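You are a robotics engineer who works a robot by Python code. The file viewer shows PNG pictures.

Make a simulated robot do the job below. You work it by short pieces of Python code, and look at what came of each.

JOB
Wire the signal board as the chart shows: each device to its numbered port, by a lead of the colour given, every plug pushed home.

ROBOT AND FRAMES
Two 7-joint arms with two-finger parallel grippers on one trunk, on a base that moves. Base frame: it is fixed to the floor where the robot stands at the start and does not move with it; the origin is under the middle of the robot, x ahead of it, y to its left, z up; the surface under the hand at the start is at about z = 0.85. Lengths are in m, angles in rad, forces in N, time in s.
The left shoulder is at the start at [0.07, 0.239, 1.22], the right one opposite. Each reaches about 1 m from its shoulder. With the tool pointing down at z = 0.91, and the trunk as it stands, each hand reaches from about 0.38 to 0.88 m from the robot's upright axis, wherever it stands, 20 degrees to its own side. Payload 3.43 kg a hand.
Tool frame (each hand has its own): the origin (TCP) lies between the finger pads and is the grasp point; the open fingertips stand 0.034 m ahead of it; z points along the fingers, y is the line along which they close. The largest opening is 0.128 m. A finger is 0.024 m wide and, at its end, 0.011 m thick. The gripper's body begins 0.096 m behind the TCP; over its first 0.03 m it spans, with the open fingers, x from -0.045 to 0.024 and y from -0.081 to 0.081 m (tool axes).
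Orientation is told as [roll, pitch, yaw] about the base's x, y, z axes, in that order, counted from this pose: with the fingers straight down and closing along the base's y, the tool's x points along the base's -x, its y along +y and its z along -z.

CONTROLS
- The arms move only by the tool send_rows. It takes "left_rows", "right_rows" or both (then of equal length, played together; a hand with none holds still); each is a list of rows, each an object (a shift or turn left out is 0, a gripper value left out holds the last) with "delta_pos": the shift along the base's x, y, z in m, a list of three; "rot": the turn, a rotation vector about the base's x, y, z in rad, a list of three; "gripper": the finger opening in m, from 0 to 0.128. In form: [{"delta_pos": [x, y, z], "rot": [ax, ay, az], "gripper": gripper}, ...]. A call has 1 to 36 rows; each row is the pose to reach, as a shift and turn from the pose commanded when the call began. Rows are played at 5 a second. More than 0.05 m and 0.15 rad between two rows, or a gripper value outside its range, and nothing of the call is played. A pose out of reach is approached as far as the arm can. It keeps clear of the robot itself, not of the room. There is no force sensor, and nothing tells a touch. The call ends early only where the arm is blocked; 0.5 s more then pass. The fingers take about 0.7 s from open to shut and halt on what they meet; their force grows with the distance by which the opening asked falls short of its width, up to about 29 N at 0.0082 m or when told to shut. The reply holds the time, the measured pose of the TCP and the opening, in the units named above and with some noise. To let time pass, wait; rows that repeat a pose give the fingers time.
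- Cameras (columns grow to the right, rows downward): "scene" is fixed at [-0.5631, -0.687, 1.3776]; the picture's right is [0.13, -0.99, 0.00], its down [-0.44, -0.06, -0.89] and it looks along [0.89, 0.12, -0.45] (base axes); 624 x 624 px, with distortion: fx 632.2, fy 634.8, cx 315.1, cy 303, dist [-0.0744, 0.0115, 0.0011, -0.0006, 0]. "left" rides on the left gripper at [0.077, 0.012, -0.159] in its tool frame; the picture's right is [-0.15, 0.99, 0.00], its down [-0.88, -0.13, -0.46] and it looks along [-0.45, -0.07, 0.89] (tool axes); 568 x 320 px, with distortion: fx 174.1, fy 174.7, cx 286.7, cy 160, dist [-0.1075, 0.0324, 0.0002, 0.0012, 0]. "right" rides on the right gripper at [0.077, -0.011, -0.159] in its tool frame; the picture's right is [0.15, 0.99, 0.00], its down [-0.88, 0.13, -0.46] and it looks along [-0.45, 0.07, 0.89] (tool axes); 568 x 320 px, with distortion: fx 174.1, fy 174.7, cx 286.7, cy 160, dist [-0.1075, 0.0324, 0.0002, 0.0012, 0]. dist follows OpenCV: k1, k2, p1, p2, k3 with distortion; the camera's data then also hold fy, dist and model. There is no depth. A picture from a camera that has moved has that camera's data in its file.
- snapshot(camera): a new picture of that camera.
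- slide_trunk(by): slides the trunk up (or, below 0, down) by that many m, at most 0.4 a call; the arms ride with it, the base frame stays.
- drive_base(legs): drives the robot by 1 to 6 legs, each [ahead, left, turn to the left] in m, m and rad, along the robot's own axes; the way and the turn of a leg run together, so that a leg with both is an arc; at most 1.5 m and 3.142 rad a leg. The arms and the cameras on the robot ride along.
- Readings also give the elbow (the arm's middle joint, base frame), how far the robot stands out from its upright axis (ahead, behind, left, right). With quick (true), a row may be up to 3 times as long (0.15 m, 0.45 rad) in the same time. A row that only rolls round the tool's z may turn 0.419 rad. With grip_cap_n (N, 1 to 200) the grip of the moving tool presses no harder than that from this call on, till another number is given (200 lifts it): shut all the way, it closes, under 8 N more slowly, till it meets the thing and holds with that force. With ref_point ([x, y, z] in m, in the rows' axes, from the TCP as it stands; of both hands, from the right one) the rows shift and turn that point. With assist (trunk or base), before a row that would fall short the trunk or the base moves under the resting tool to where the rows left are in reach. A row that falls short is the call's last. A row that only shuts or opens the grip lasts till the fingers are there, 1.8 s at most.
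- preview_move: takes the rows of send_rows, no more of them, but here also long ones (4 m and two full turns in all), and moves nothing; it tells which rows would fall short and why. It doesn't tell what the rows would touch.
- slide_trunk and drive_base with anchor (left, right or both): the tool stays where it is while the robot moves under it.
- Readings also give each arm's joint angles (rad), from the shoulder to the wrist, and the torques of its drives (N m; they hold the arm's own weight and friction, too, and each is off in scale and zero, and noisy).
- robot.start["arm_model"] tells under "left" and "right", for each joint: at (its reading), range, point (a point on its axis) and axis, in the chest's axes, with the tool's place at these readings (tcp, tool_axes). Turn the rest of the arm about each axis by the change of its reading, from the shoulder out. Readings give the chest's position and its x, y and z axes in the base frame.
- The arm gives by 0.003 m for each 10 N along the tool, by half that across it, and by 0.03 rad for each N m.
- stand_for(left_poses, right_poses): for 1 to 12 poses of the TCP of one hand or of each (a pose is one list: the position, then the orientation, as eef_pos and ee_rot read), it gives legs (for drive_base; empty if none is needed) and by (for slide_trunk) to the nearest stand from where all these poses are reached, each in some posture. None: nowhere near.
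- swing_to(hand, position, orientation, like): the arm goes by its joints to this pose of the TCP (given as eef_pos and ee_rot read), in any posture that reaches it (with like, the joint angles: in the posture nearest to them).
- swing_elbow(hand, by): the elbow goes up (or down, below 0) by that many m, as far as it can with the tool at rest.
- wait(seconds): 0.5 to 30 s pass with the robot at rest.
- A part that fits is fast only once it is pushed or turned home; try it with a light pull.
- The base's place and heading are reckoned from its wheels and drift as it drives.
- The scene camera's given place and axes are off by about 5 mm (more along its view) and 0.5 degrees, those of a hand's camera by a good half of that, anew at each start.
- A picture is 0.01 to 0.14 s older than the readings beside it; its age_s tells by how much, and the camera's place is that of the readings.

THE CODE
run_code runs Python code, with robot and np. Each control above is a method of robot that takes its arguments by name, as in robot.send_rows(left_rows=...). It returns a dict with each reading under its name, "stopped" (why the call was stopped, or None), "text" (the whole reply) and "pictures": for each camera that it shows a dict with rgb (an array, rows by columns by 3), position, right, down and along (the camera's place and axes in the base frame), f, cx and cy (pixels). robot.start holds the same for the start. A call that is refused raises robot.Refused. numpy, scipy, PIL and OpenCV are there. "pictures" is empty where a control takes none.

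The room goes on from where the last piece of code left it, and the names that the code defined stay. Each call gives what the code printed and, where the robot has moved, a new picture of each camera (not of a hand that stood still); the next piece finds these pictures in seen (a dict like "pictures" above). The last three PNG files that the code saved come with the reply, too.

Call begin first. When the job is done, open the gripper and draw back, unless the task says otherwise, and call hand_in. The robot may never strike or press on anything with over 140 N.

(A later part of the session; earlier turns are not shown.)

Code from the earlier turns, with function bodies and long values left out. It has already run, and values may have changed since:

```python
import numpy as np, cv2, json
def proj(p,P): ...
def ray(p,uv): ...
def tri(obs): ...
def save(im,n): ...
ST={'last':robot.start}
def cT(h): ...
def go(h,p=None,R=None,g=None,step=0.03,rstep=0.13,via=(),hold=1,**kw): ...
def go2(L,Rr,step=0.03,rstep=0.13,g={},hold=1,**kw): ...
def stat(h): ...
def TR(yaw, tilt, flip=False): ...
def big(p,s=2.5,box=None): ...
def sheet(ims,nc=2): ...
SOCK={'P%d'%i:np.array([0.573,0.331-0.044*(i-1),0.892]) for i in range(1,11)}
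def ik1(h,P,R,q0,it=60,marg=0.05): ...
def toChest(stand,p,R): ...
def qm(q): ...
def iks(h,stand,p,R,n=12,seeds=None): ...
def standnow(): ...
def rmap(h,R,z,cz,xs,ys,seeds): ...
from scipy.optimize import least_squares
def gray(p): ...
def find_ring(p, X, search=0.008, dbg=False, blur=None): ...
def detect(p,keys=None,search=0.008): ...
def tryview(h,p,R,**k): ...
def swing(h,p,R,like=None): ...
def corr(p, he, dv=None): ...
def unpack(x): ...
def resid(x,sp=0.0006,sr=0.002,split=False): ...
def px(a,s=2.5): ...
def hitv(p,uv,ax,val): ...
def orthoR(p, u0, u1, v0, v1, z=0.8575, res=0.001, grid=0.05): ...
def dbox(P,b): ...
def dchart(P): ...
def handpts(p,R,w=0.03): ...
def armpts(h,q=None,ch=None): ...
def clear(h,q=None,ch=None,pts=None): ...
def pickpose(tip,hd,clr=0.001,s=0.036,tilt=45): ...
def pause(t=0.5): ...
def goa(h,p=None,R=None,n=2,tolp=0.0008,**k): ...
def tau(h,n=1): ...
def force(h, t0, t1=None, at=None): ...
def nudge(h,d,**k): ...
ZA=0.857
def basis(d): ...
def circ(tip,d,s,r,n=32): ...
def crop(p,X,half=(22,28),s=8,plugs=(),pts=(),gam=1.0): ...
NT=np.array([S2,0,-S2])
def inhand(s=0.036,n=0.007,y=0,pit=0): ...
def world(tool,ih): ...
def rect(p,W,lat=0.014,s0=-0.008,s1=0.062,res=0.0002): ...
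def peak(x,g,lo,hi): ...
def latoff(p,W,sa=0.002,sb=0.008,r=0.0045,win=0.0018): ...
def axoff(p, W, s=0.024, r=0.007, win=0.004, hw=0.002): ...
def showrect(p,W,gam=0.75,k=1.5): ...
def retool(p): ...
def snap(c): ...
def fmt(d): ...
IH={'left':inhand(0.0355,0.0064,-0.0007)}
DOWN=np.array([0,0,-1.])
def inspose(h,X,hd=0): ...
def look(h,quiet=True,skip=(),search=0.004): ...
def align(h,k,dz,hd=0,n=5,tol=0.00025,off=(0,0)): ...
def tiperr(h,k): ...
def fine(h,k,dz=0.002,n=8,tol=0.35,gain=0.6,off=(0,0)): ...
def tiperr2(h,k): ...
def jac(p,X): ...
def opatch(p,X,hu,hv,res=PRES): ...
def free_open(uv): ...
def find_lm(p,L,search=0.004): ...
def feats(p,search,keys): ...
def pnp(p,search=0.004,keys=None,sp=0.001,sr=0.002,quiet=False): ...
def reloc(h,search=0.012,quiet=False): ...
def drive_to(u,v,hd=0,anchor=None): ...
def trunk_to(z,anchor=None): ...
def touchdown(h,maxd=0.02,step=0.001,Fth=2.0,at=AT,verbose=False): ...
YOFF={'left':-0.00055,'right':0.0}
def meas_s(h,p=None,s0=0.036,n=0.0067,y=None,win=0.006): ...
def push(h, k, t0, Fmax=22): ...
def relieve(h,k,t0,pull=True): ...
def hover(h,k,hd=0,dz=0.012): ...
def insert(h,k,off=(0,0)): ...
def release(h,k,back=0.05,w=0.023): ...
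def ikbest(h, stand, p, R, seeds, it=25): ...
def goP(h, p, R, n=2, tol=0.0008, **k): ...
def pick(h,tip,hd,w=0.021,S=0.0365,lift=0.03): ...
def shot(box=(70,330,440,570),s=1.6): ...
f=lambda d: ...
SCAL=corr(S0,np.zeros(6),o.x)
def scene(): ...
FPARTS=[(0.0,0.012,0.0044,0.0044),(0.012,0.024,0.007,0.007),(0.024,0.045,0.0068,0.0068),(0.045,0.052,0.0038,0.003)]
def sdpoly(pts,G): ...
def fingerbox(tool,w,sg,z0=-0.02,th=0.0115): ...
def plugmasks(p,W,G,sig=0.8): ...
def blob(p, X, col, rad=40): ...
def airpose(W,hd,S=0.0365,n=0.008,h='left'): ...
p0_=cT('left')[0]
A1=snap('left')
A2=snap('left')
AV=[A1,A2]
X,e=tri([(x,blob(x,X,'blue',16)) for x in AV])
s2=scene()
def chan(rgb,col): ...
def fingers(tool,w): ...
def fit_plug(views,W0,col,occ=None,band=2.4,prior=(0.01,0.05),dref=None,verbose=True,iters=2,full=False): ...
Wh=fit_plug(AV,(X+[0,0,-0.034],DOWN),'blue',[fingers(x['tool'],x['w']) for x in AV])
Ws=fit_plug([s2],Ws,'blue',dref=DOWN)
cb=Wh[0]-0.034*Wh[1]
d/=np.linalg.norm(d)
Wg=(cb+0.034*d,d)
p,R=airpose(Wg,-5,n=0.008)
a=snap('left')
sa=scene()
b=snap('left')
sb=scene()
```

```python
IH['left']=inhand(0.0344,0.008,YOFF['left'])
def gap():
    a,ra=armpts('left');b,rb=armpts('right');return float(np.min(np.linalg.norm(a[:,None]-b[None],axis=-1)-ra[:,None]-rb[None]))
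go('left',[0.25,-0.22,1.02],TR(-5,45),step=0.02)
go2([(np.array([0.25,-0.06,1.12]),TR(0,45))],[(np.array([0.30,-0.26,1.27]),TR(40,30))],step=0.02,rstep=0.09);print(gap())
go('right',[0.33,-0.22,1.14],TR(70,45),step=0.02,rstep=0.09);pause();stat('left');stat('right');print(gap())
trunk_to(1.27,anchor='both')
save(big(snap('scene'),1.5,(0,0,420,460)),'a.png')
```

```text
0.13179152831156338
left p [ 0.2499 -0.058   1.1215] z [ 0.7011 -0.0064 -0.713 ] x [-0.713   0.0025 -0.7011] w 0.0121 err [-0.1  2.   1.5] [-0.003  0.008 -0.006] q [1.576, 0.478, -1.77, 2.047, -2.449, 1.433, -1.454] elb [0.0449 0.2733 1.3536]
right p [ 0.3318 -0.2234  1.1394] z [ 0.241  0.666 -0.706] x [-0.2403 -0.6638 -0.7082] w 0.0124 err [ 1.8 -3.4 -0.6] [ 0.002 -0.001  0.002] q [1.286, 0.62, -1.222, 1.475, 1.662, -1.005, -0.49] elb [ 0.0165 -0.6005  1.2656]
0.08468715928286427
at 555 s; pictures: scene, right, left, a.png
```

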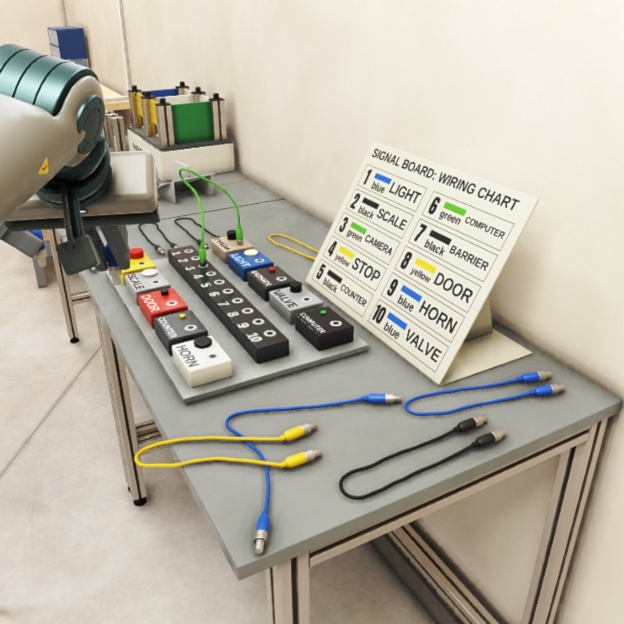

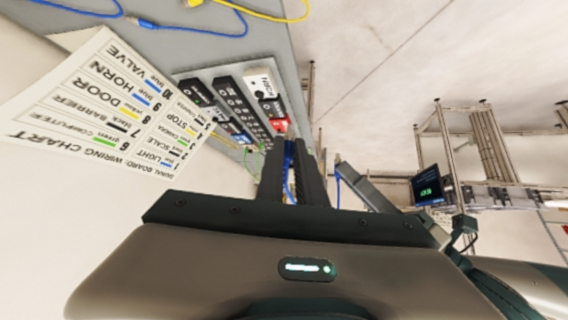

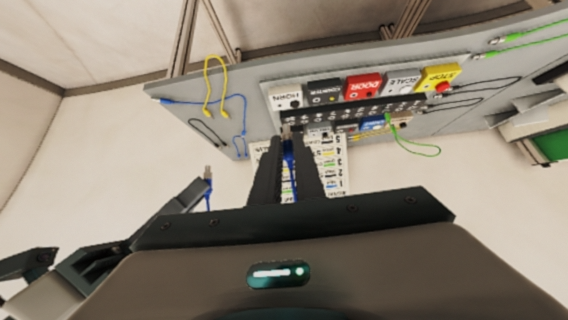

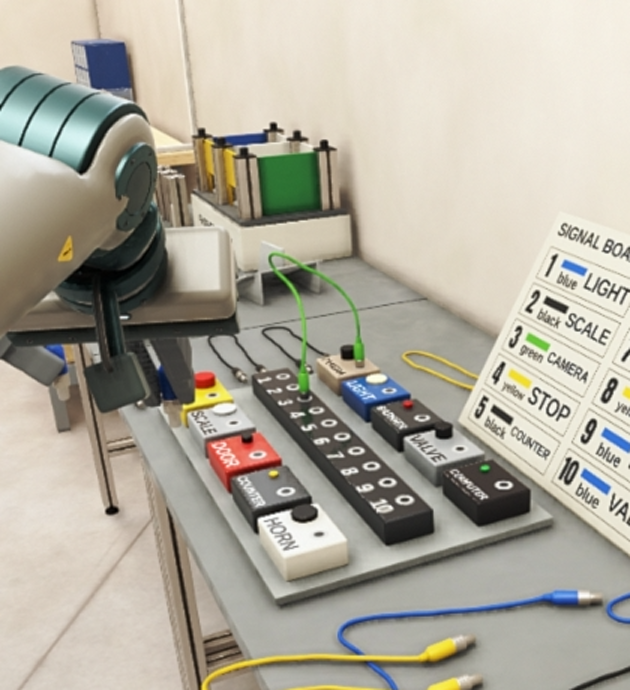

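```python
drive_to(-0.14,0.08)
go2([(np.array([0.52,0.15,1.04]),TR(0,45))],[(np.array([0.62,0.0,1.05]),TR(70,45))],step=0.02);pause();reloc('left',0.018);reloc('left',0.005)
go2([(np.array([0.535,0.15,1.0]),TR(0,45))],[(np.array([0.65,0.03,1.0]),TR(70,45))],step=0.02);pause();print(gap(),clear('left'),clear('right'))
pl=look('left',False);pr=look('right',False)
WL=world(pl['tool'],IH['left']);WR=world(pr['tool'],IH['right'])
ims=[]
for x,W in((pl,WL),(pr,WL),(pr,WR),(pl,WR)):
    print(fmt(latoff(x,W)),fmt(latoff(x,W,0.047,0.052,0.0032)),axoff(x,W),latoff(x,W)['a']);ims.append(showrect(x,W))
save(np.hstack(ims),'a.png')
```

```text
stand [-0.1477  0.0688  0.8326  1.2741]  
pnp left 20 med 0.29 dv [-0.3  0.4  1.4 -1.8 -3.1 -0. ]
pnp left 23 med 0.28 dv [-0.4  0.  -0.1 -0.1  0.  -0. ]
0.06838405576565432 {} {}
pnp left 21 med 0.47 dv [-1.9 -0.5 -0.5  1.  -0.9 -0.5]
pnp right 15 med 0.76 dv [ 2.9  0.4 -1.   1.4  1.4  0. ]
(c 0.57 w 10.0 g (22, 25)) (c 0.41 w 5.9 g (61, 45)) (np.float64(0.03), 30) [0.0617 0.9981 0.0009]
(c -3.28 w 10.8 g (42, 20)) (c -0.82 w 9.3 g (57, 29)) (np.float64(-1.96), 32) [-0.9872 -0.1594 -0.0016]
(c -0.72 w 8.2 g (28, 3)) (c -0.49 w 7.0 g (14, 67)) (np.float64(-0.19), 39) [-0.9624  0.2718  0.002 ]
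(c -1.01 w 8.0 g (58, 38)) (c 0.25 w 6.9 g (14, 69)) (np.float64(0.68), 41) [0.3495 0.9369 0.0026]
at 563 s; pictures: scene, right, left, a.png
```

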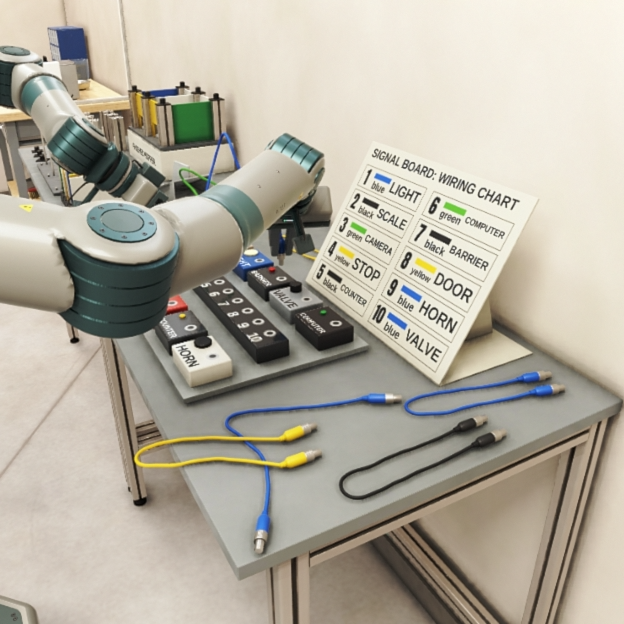

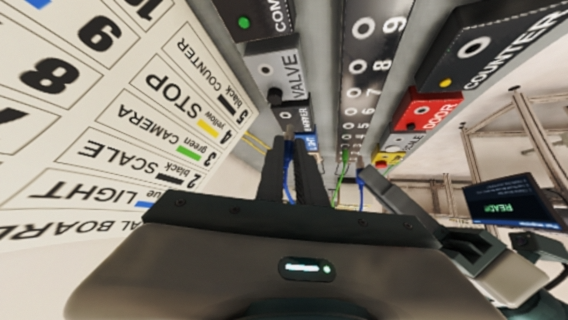

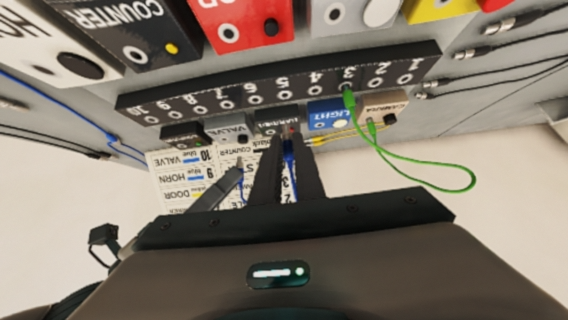

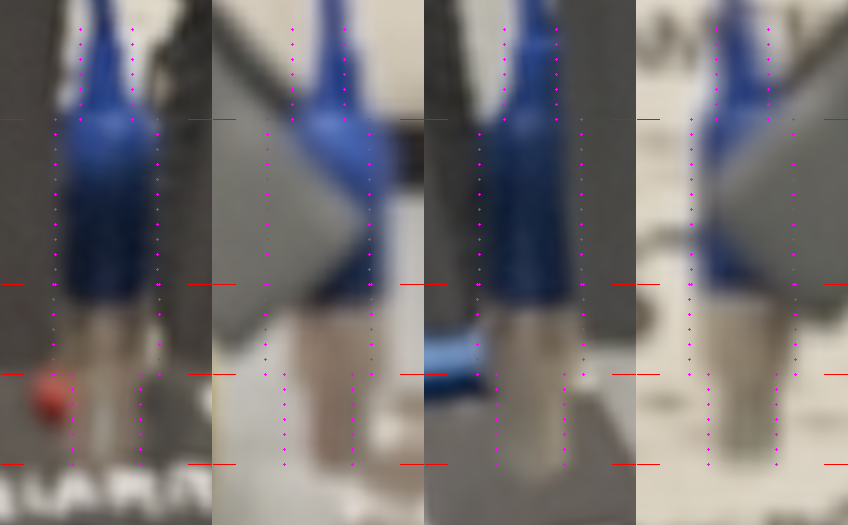

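```python
YOFF['right']=-0.0006
IH['left']=inhand(0.0344,0.0057,YOFF['left'],-0.02);IH['right']=inhand(0.0378,0.0071,YOFF['right'],0.025)
def panel(p,W,gam=0.75):
    im=showrect(p,W,gam,1.6);H,Wd=im.shape[:2]
    for mm in range(-12,13,2):
        x=int(round(Wd-1-(mm*1e-3+0.014)/0.0002*1.6));cv2.line(im,(x,H-(14 if mm==0 else 6)),(x,H),(0,255,255),1);cv2.line(im,(x,0),(x,14 if mm==0 else 6),(0,255,255),1)
    return im
def stereo(h,own=None,side=None,name='a.png'):
    o='left' if h=='right' else 'right';own=own or look(h,False);side=side or look(o,False);W=world(own['tool'],IH[h]);ims=[]
    for x in(own,side):
        lo=latoff(x,W);print(' ',h,'in',x['cam'],'pin',fmt(lo),'boot',fmt(latoff(x,W,0.047,0.052,0.003)),'ax',axoff(x,W),'a(tool y,n)',np.round([lo['a']@own['tool'][1][:,1],lo['a']@own['tool'][1]@NT],2));ims.append(panel(x,W))
    return np.hstack(ims)
save(np.hstack([stereo('left',pl,pr),stereo('right',pr,pl)]),'a.png')
print(tri([(pl,(474,178)),(SCAL,(181,171))]))
go('left',[0.45,0.25,1.03],step=0.02)
p,R=inspose('right',SOCK['LIGHT']+[0,0,0.035],70);go('right',p,R,step=0.015,via=[(p+[0,0,0.03],R)]);pause();stat('right');print(gap(),clear('right'))
p,W,lo=hover('right','LIGHT',70)
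save(stereo('right'),'b.png')
```

```text
left in left pin (c 0.44 w 9.9 g (23, 24)) boot (c 0.26 w 5.8 g (70, 47)) ax (np.float64(-0.99), 29) a(tool y,n) [ 1.   -0.06]
  left in right pin (c -0.06 w 7.8 g (51, 43)) boot (c -0.88 w 6.0 g (67, 30)) ax (np.float64(-1.12), 39) a(tool y,n) [-0.16  0.99]
  right in right pin (c -0.31 w 8.0 g (28, 3)) boot (c 0.14 w 7.1 g (14, 66)) ax (np.float64(0.08), 39) a(tool y,n) [1.   0.07]
  right in left pin (c -0.10 w 8.0 g (58, 38)) boot (c 0.06 w 6.9 g (14, 68)) ax (np.float64(0.64), 39) a(tool y,n) [-0. -1.]
(array([0.5949, 0.3796, 1.0436]), [[0.7, 0.6], [0.2, 0.4]])
right p [0.6737 0.1857 0.978 ] z [ 0.249   0.6809 -0.6888] x [-0.2375 -0.6465 -0.725 ] w 0.0124 err [-2.3 -0.5 -1.4] [ 0.001  0.    -0.002] q [1.264, 0.094, -1.253, 0.85, 1.616, -0.88, -0.665] elb [ 0.3404 -0.1781  1.1571]
0.15767260896143498 {'board': 0.098}
  hover LIGHT n 10 [ 0.8  0.3 12.5] d [ 0.0006  0.     -1.    ] (c 0.43 w 8.4 g (23, 86)) (np.float64(0.05), 33)
pnp right 11 med 0.87 dv [ 2.  -1.  -0.7  0.8  1.5  0.2]
pnp left 23 med 0.29 dv [ 0.2 -1.2 -0.4  0.   0.4 -0.5]
  right in right pin (c 0.41 w 8.4 g (23, 85)) boot (c 1.16 w 4.9 g (11, 68)) ax (np.float64(0.06), 32) a(tool y,n) [1.   0.07]
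  right in left pin (c 0.70 w 8.5 g (2, 5)) boot (c -0.49 w 6.8 g (6, 4)) ax (np.float64(0.71), 1) a(tool y,n) [ 0.22 -0.98]
at 571 s; pictures: scene, right, left, a.png, b.png
```

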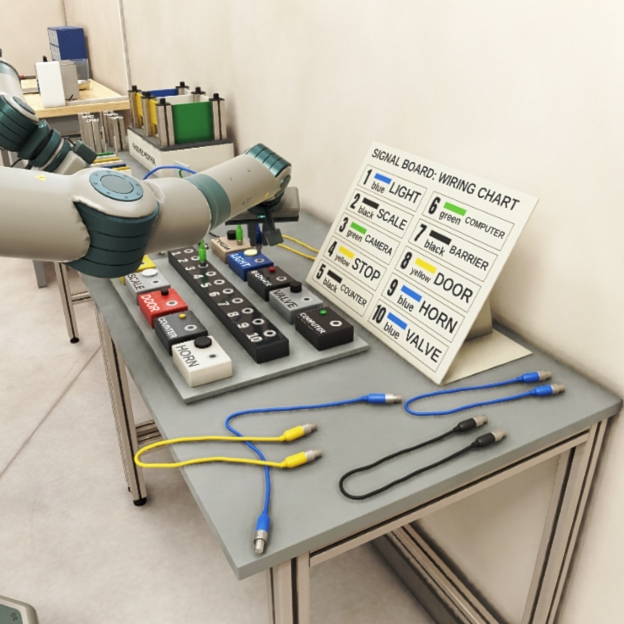

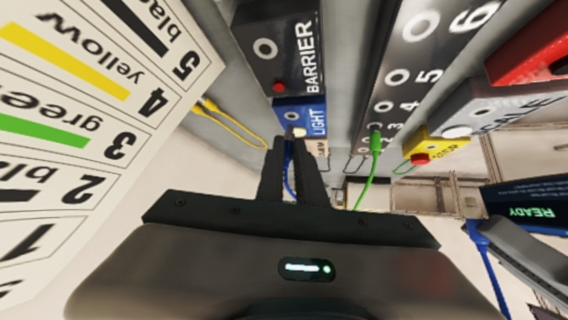

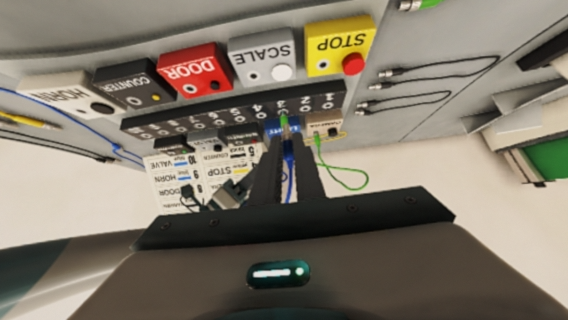

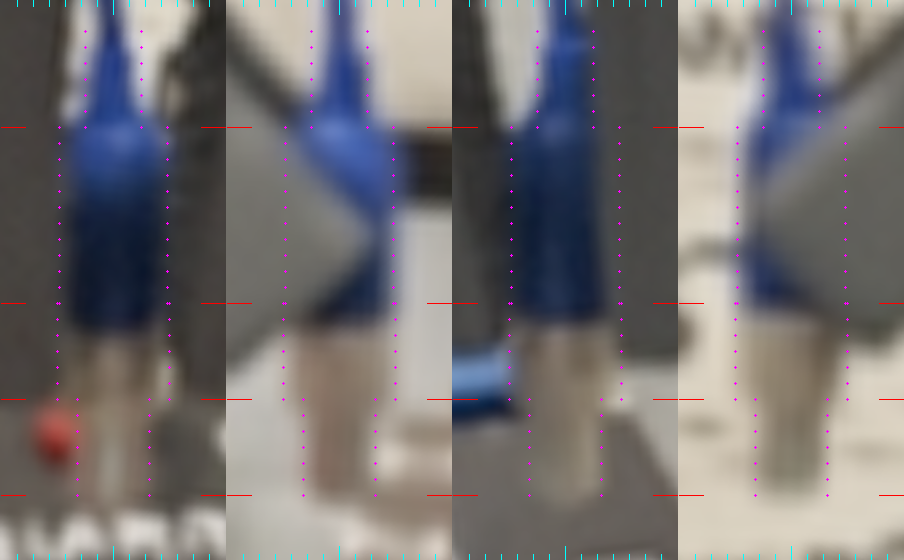

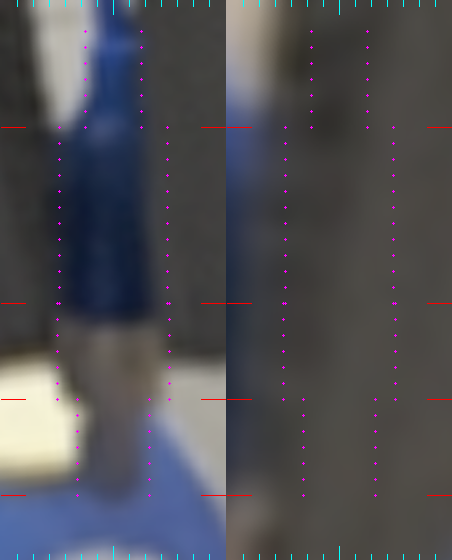

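```python
IH['left']=inhand(0.0354,0.0055,YOFF['left'],-0.01)
res=insert('right','LIGHT')
```

```text
fine [ 0.79  0.27 10.53]
  fine [ 0.21 -0.08 -0.33]
  push LIGHT home 0.5,-0.8,0.3 F1 | 0.5,-0.9,-1.4 F0 | 0.7,-0.2,-2.2 F1 | 0.5,-0.1,-2.9 F1 | 0.5,-0.2,-6.3 F3 | 0.5,-0.2,-7.0 F5 | 0.4,-0.1,-8.6 F9 | 0.6,-0.3,-12.1 F8 | 0.4,0.0,-13.1 F12 | 0.5,0.0,-13.0 F15 slip 0.1 0.14
  pull [1.1 0.2 4. ] [  0.47  -0.23 -13.05] 0.05
insert LIGHT home
at 592 s; pictures: scene, right
```

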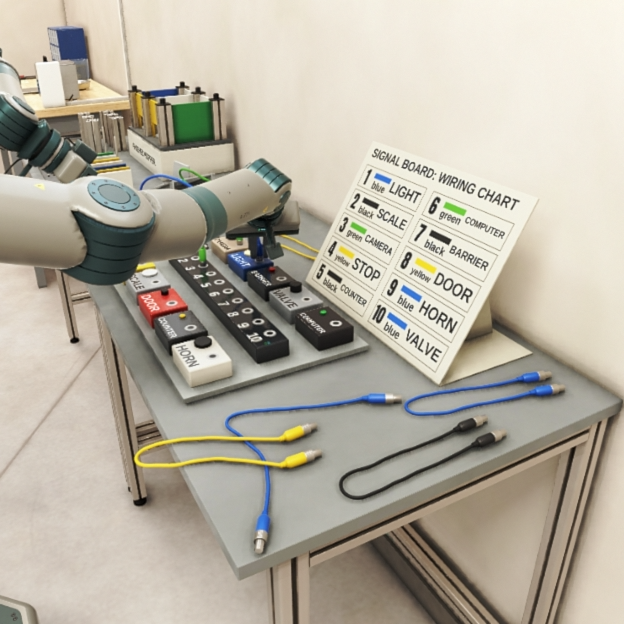

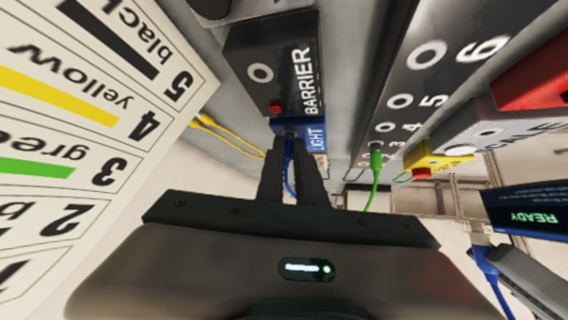

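```python
YOFF['right']=-0.0002
p,Wp=release('right','LIGHT',back=0.06)
go('right',[0.62,0.02,1.08],TR(70,45),step=0.02)
p,R=inspose('left',SOCK['P1']+[0,0,0.02],0);go('left',p,R,step=0.012,via=[(p+[-0.06,0,0.015],R)]);pause();stat('left');print(gap(),clear('left'))
p,W,lo=hover('left','P1',0)
save(stereo('left'),'b.png')
```

```text
seated LIGHT (np.float64(-0.26), 12) 14
left p [0.553  0.3294 0.9634] z [ 0.7033  0.0036 -0.7109] x [-0.7109  0.0044 -0.7033] w 0.0121 err [ 1.2 -0.1  0.5] [ 0.006 -0.005 -0.001] q [1.485, 0.834, -1.861, 1.962, -2.594, 1.066, -1.651] elb [0.2209 0.6047 1.2404]
0.24681607343035278 {'board': 0.091}
  hover P1 n 11 [-0.1  0.4 11.2] d [-0.0012 -0.004  -1.    ] (c 0.38 w 8.6 g (24, 31)) (np.float64(-0.17), 28)
pnp left 12 med 0.60 dv [-0.3 -1.6  0.   1.4  0.3  0.8]
pnp right 17 med 0.49 dv [ 1.7  0.6  0.1  0.6  1.4 -1.1]
  left in left pin (c 0.36 w 8.6 g (22, 28)) boot (c -0.07 w 7.2 g (28, 22)) ax (np.float64(-0.14), 26) a(tool y,n) [ 1.   -0.06]
  left in right pin (c 0.79 w 6.4 g (17, 25)) boot (c -1.67 w 6.2 g (15, 8)) ax (np.float64(4.0), 8) a(tool y,n) [0.01 1.  ]
at 604 s; pictures: scene, right, left, b.png
```

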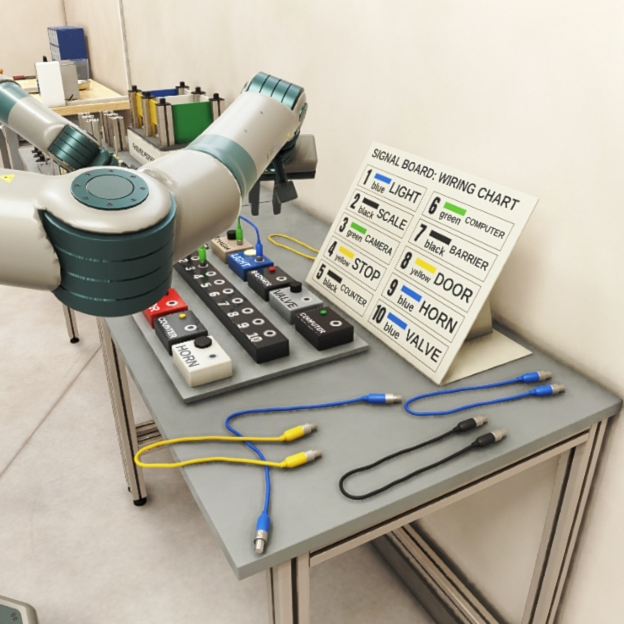

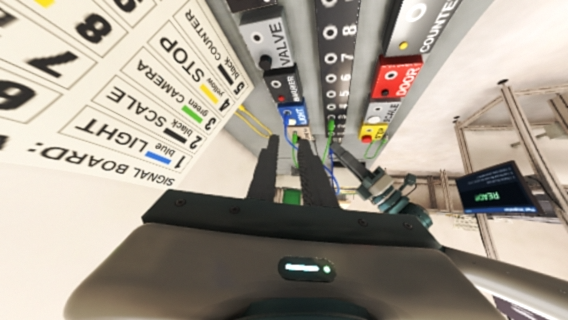

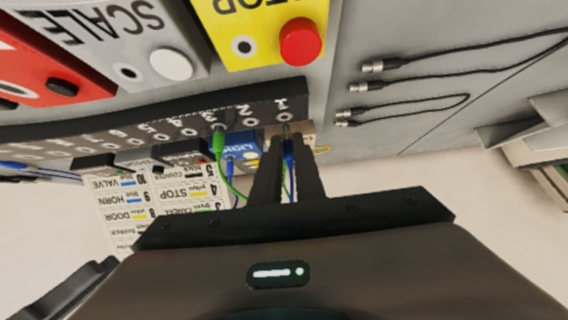

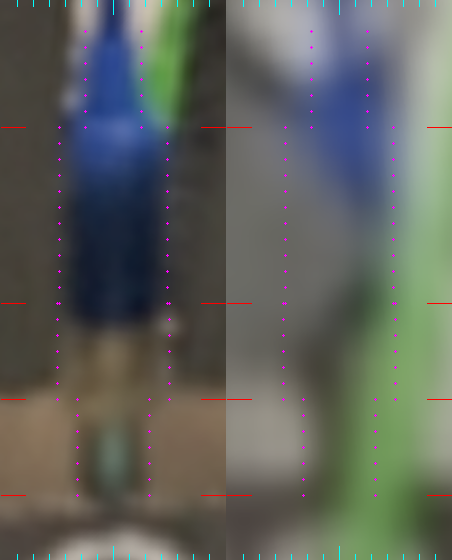

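```python
YOFF['left']=-0.0003;IH['left']=inhand(0.0355,0.0055,YOFF['left'],-0.01)
res=insert('left','P1')
if res=='home':
    p,Wp=release('left','P1',back=0.06)
    go('left',[0.40,0.33,1.10],TR(0,20),step=0.02)
    go('right',[0.35,-0.15,1.2],TR(30,0));pause()
    save(big(snap('scene'),4,(100,130,320,330)),'a.png')
```

```text
fine [-0.07  0.65  9.12]
  fine [-0.36  0.76  0.14]
  fine [0.27 0.32 0.94]
  fine [-0.72 -0.35  0.55]
  fine [-0.7  -0.26  0.62]
  fine [-0.01 -0.16 -0.67]
  push P1 home 0.2,-0.5,-0.2 F-0 | -0.1,-0.4,-1.5 F1 | 0.2,-0.2,-2.9 F1 | 0.2,-0.2,-4.2 F2 | 0.2,-0.2,-6.9 F4 | 0.3,-0.2,-7.9 F8 | 0.3,-0.2,-11.5 F10 | 0.4,-0.2,-12.9 F8 | 1.0,-0.1,-14.1 F14 | 1.1,-0.1,-14.2 F17 slip -0.14 1.05
  pull [-2.5 -0.3  5.1] [  0.75  -0.02 -13.89] 1.09
insert P1 home
seated P1 (np.float64(1.42), 27) 15
at 640 s; pictures: scene, right, left, a.png
```

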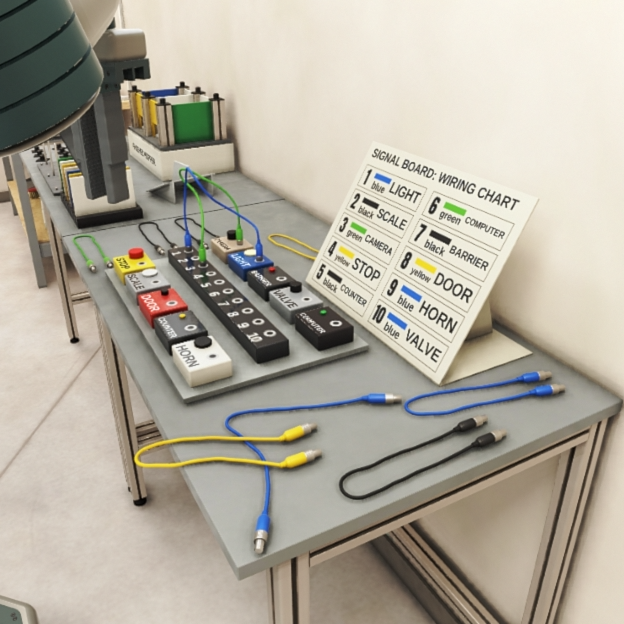

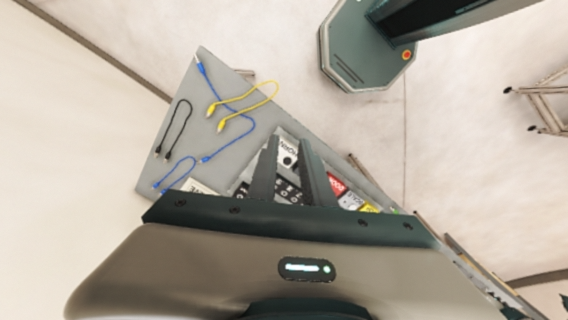

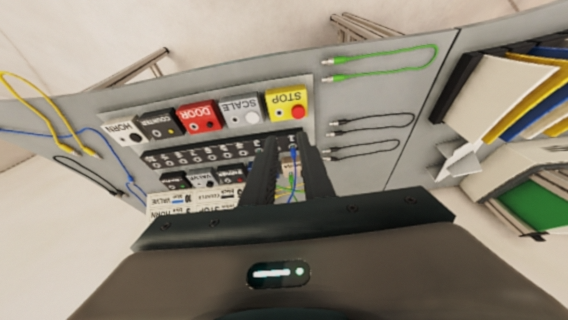

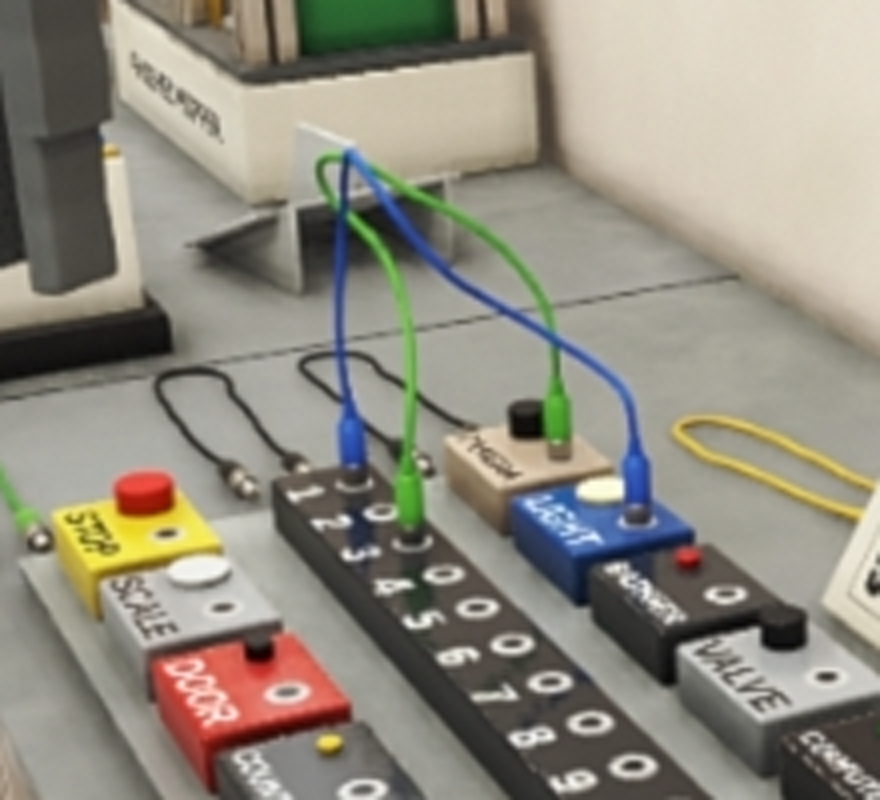

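```python
go('left',[0.33,0.3,1.18],TR(0,0))
trunk_to(1.36);drive_to(-0.10,-0.1)
go('right',[0.58,-0.27,1.08],TR(0,35,True),g=0.03,via=[(np.array([0.45,-0.3,1.15]),TR(100,0))]);pause();stat('right');reloc('right');pr=look('right',False)
p,R=pickpose([0.765,-0.38],0);go('right',p+[-0.02,0,0.07],R,g=0.09);pause();stat('right');print(clear('right'));pr2=look('right',False)
save(np.hstack([orthoR(x,0.66,0.80,-0.44,-0.32,z=ZA,res=0.00025,grid=0.01)[:560,:480] for x in(pr,pr2)]),'a.png')
```

```text
stand [-0.103  -0.0979  0.9617  1.3591]  
right p [ 0.5787 -0.2684  1.0797] z [ 0.5737 -0.0013 -0.8191] x [0.819  0.0067 0.5737] w 0.0303 err [-1.3  1.6 -0.3] [-0.005 -0.     0.005] q [1.496, 0.698, -1.714, 1.991, 0.82, -1.307, -1.693] elb [ 0.3258 -0.5837  1.3282]
pnp right 32 med 0.34 dv [-1.  -1.3 -2.5 -0.1 -2.9 -0.7]
pnp right 32 med 0.33 dv [-1.  -1.3 -0.   0.   0.  -0.7]
right p [ 0.6934 -0.3804  0.9525] z [ 0.7054 -0.     -0.7088] x [ 0.7088 -0.003   0.7054] w 0.0896 err [-0.1 -0.4 -1. ] [ 0.002  0.002 -0.002] q [1.295, 0.738, -1.77, 1.546, 0.518, -0.819, -1.777] elb [ 0.3005 -0.5996  1.2567]
{}
pnp right 3 med 0.69 dv [ 0.7  1.7 -0.7 -0.3  0.6  0.4]
at 654 s; pictures: scene, right, left, a.png
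```

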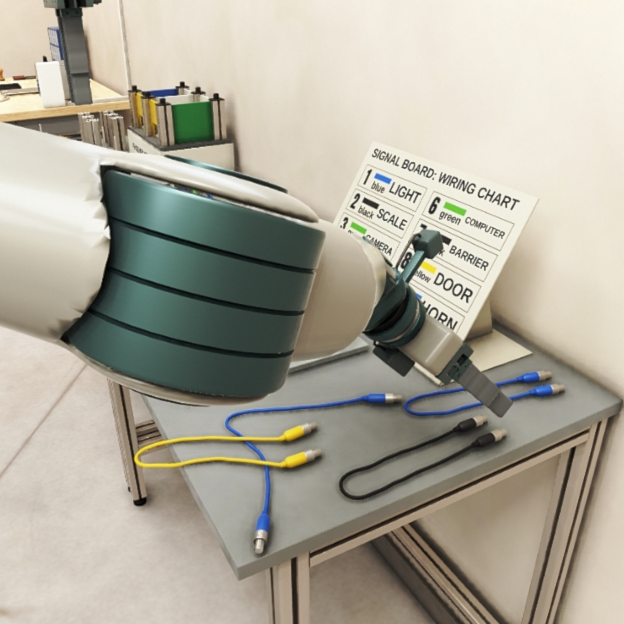

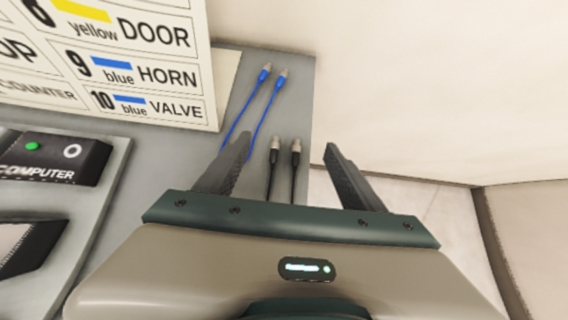

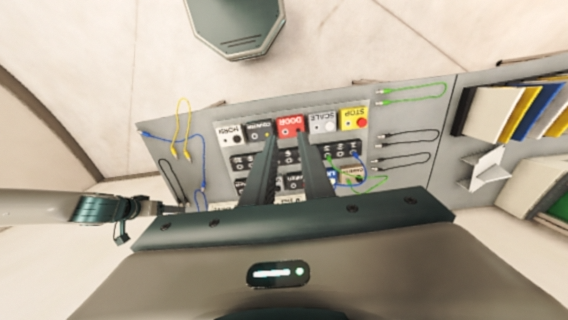

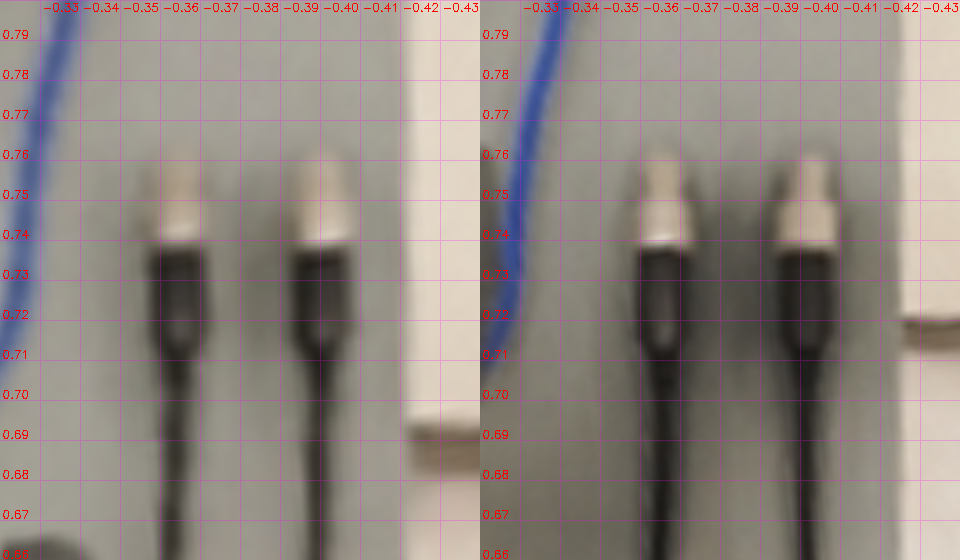

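```python
b,c=pick('right',[0.761,-0.4025],-1.5,w=0.022)
ims=[]
go('right',[0.62,-0.36,1.08],TR(-2,20,True),step=0.015,rstep=0.08);shot((200,200,570,540),1.3)
go('right',[0.52,-0.33,1.22],TR(-90,5,True),step=0.012,rstep=0.1);shot((200,200,570,540),1.3)
go('right',[0.50,-0.30,1.40],TR(0,15),step=0.008,rstep=0.08);shot((200,200,570,540),1.3)
stat('right');print(meas_s('right',n=0.007));save(np.hstack(ims),'a.png')
```

```text
before: z 0.8540 s 0.0351 g 79 [ 0.4 -0.1 -0.3]
  adjusted s 0.0364 g 97
  touch z 0.8492 [ 0.5  0.4 -3.4]
  picked width 0.0127 0.0127 s [  0.0375 120.    ] [  0.0375 120.    ]
right p [ 0.4999 -0.2996  1.4003] z [ 0.2571  0.0001 -0.9664] x [-0.9664 -0.0042 -0.2571] w 0.0127 err [-0.1  0.4  0.3] [-0.001  0.002  0.004] q [2.129, 0.696, -1.599, 1.777, 1.826, -1.684, 1.101] elb [ 0.2738 -0.5842  1.5391]
(np.float64(0.037419999999999995), 109)
at 687 s; pictures: scene, right, a.png
```

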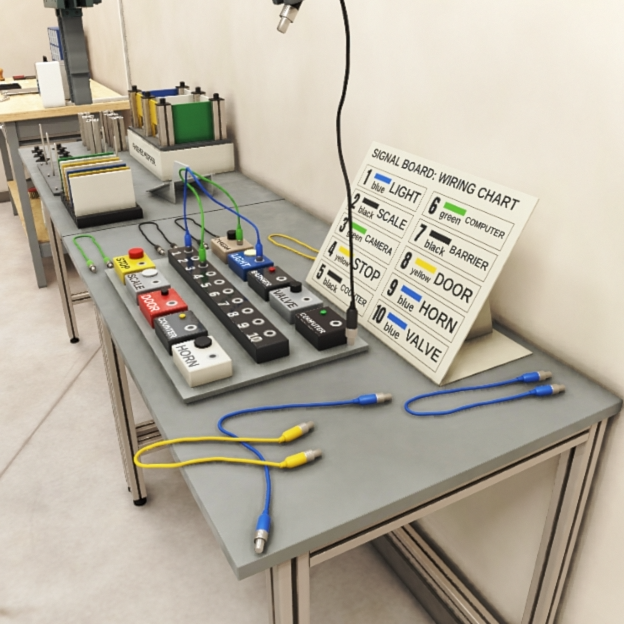

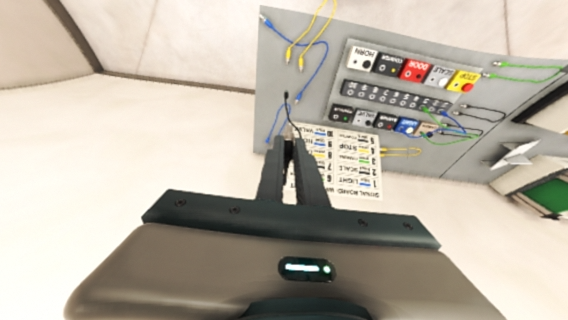

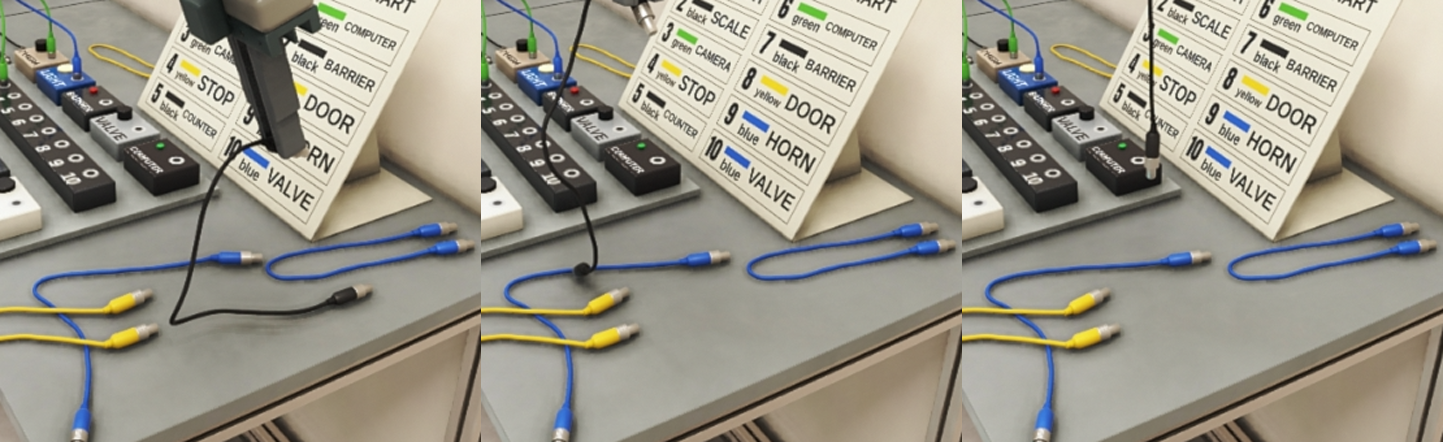

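```python
FPARTS=[(-0.0007,0.012,0.0043,0.0043),(0.012,0.024,0.0068,0.0068),(0.024,0.0455,0.0064,0.0064),(0.0455,0.053,0.0034,0.0026)]
def airviews(h,col,X,hds,stand=0.06,rad=22,w=0.05):
    # X: guess of the body centre
    vs=[];obs=[]
    for i,hd in enumerate(hds):
        p,R=airpose((X+[0,0,-0.034],DOWN),hd,h=h);dirv=np.array([np.cos(np.radians(hd)),np.sin(np.radians(hd)),0])
        go(h,p-(stand+(0.02 if i==0 else 0))*dirv+[0,0,0.02],R,g=w,step=0.025,rstep=0.1);pause(1.0)
        q=look(h);uv=blob2(q,X,col,rad if i<2 else 10);vs.append(q);obs.append((q,uv))
        if i==0:
            d=ray(q,uv);X=q['position']+d*((X-q['position'])@d)
        else: X,e=tri(obs);print('  tri',X,e,len(q['det']))
    W=fit_plug(vs,(X+[0,0,-0.0345],DOWN),col,[fingers(x['tool'],x['w']) for x in vs],dref=DOWN)
    return W,vs
def blob2(p,X,col,rad):
    # best match of the plug's outline (body, collar, boot) near X
    c=proj(p,X);W=(X+[0,0,-0.0345],DOWN);hx,hy=9,19;x0,y0=int(round(c[0])),int(round(c[1]))
    G=np.stack(np.meshgrid(np.arange(x0-hx,x0+hx+1),np.arange(y0-hy,y0+hy+1)),-1).reshape(-1,2).astype(float)
    M,rest,t,sd,s=plugmasks(p,W,G);tm=(M[2]+M[3]).reshape(2*hy+1,2*hx+1).astype(np.float32)
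    ch=chan(p['rgb'],col).astype(np.float32)
    if col=='black': ch=-np.clip(ch,30,110)
    ch=np.pad(ch,60,mode='edge');roi=ch[y0+60-hy-rad:y0+60+hy+rad+1,x0+60-hx-rad:x0+60+hx+rad+1]
    sc=cv2.matchTemplate(roi,tm,cv2.TM_CCOEFF_NORMED)*(1 if col=='black' else np.sqrt(np.maximum(cv2.matchTemplate(roi,tm,cv2.TM_CCOEFF),0)))
    i,j=np.unravel_index(np.argmax(sc),sc.shape);return c+[j-rad,i-rad]
drive_to(-0.12,-0.27,anchor='right')
go('left',[0.40,-0.1,1.12],TR(-40,30));pause();reloc('left')
s2=scene();pr=snap('right');X,e=tri([(s2,(352,318)),(pr,blob(pr,(286,95),'black',8))]);print(X,e)
Wh,AV=airviews('left','black',X,(-50,-20,15));stat('left')
save(np.hstack([crop(x,Wh[0]-0.025*Wh[1],half=(22,32),s=7,plugs=[Wh]) for x in AV+[scene()]]),'a.png')
```

```text
stand [-0.116  -0.2651  0.7062  1.3537]  
pnp left 20 med 0.46 dv [-1.3 -1.1 -0.3 -0.2 -0.9 -0.7]
[ 0.5793 -0.3007  1.0239] [[-1.8, 0.7], [-0.4, 0.7]]
  tri [ 0.5727 -0.2947  1.027 ] [[0.0, 0.1], [-0.0, -0.1]] 6
  tri [ 0.575  -0.2967  1.0259] [[0.4, 0.0], [-0.7, 0.0], [0.4, -0.0]] 7
  fit tip [ 0.5729 -0.2977  0.9915] d [-0.0726 -0.0093 -0.9973] rms 14.2
left p [ 0.4905 -0.3181  1.065 ] z [ 0.688   0.1851 -0.7017] x [-0.6781 -0.1804 -0.7125] w 0.0504 err [-0.4 -1.8 -0. ] [ 0.003 -0.007 -0.   ] q [1.401, 0.059, -1.733, 1.861, -2.491, 1.836, -1.126] elb [ 0.3704 -0.0276  1.2779]
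at 708 s; pictures: scene, right, left, a.png
```

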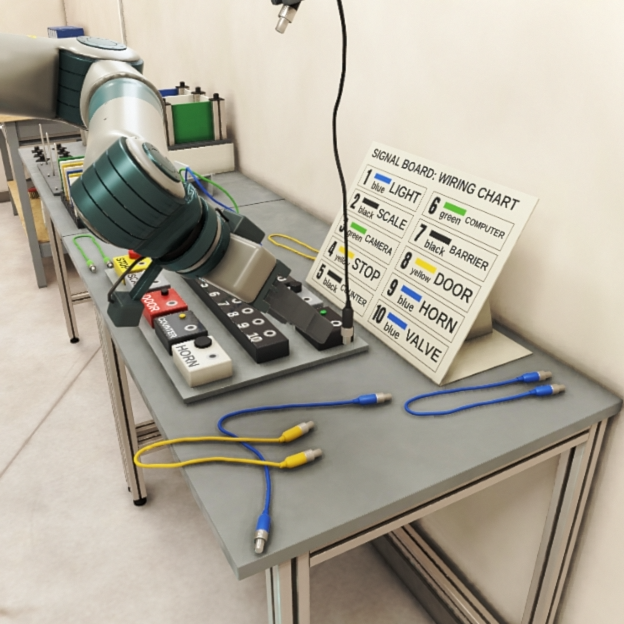

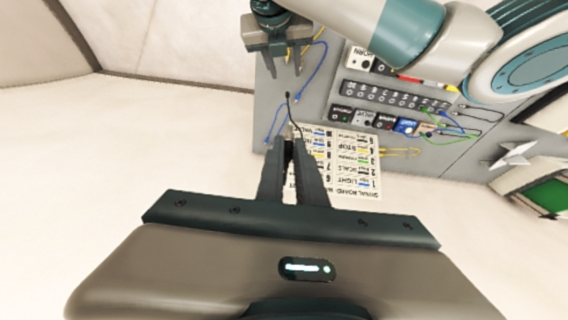

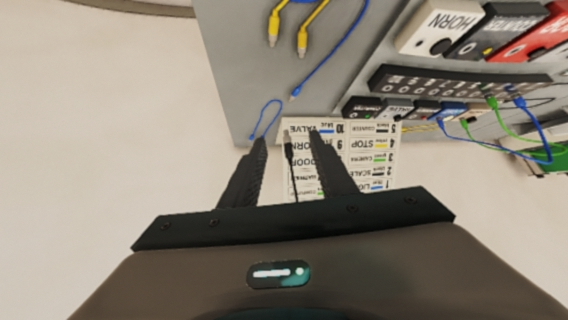

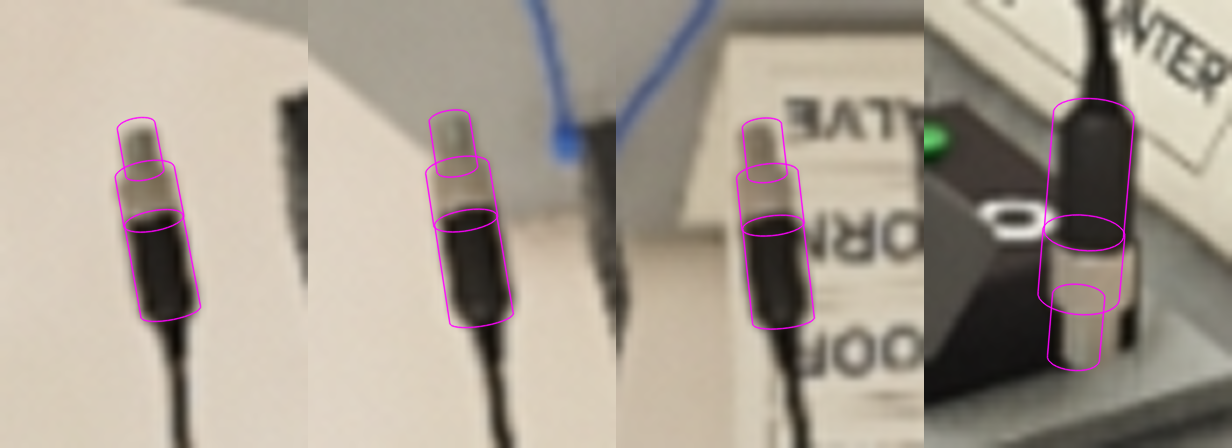

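```python
def airgrab(h,W,hd,n=0.009,damp=0.5):
    cb=W[0]-0.0345*W[1];d=W[1]*damp+DOWN*(1-damp);d/=np.linalg.norm(d);Wg=(cb+0.0345*d,d)
    p,R=airpose(Wg,hd,n=n,h=h);dirv=np.array([np.cos(np.radians(hd)),np.sin(np.radians(hd)),0])
    go(h,p-0.06*dirv+[0,0,0.01],R,step=0.02,rstep=0.1);goP(h,p-0.025*dirv,R,g=0.03,step=0.012,n=1);goP(h,p,R,step=0.008,tol=0.001);pause(0.5)
    a=snap(h);s_,g_=meas_s(h,a,n=n);print('  before s %.4f g %d'%(s_,g_))
    if abs(s_-0.0365)>0.0015 and g_>25: nudge(h,[0,0,0.0365-s_])
    go(h,g=0.018,hold=2);go(h,g=0.0,hold=3);pause();b=snap(h);s_,g_=meas_s(h,b,n=n);print('  width',ST['last'][h+'_width'],'s %.4f g %d'%(s_,g_))
    IH[h]=inhand(s_,n,YOFF[h]);return a,b
a,b=airgrab('left',Wh,0)
save(np.hstack([showrect(x,world(x['tool'],IH['left'])) for x in(a,b)]+[crop(scene(),Wh[0]-0.025*Wh[1],half=(26,37),s=7)[:525]][:0]),'a.png')
go('left',[0.50,-0.22,1.10],TR(0,45),step=0.02)
go2([(np.array([0.53,-0.17,1.12]),TR(0,45))],[(np.array([0.58,-0.36,1.27]),TR(40,30))],step=0.02,rstep=0.09);print(gap())
go('right',[0.62,-0.33,1.14],TR(70,45),step=0.02,rstep=0.09);pause();print(gap(),clear('right'))
trunk_to(1.27,anchor='both')
save(np.hstack([stereo('left'),stereo('right')]),'b.png')
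```

```text
before s 0.0355 g 58
  width 0.0125 s 0.0363 g 51
0.12509686389032632
0.08388886637526281 {}
pnp left 14 med 0.40 dv [-0.8 -2.   0.5 -0.4  0.2 -0.2]
pnp: only 0
  left in left pin (c 0.72 w 7.8 g (37, 55)) boot (c -0.28 w 6.3 g (106, 82)) ax (np.float64(-0.0), 50) a(tool y,n) [ 1.   -0.06]
  left in right pin (c 13.09 w 35.7 g (33, 17)) boot (c -1.03 w 6.8 g (89, 20)) ax (np.float64(-1.69), 39) a(tool y,n) [-0.07  1.  ]
pnp: only 0
pnp left 14 med 0.39 dv [-0.9 -2.   0.4 -0.5  0.2 -0.2]
  right in right pin (c 0.85 w 10.7 g (49, 22)) boot (c -0.24 w 7.0 g (28, 83)) ax (np.float64(-0.21), 74) a(tool y,n) [1.   0.07]
  right in left pin (c 2.04 w 7.9 g (36, 40)) boot (c 2.70 w 15.0 g (17, 83)) ax (np.float64(-0.5), 53) a(tool y,n) [-0.16 -0.99]
at 730 s; pictures: scene, right, left, a.png, b.png
```

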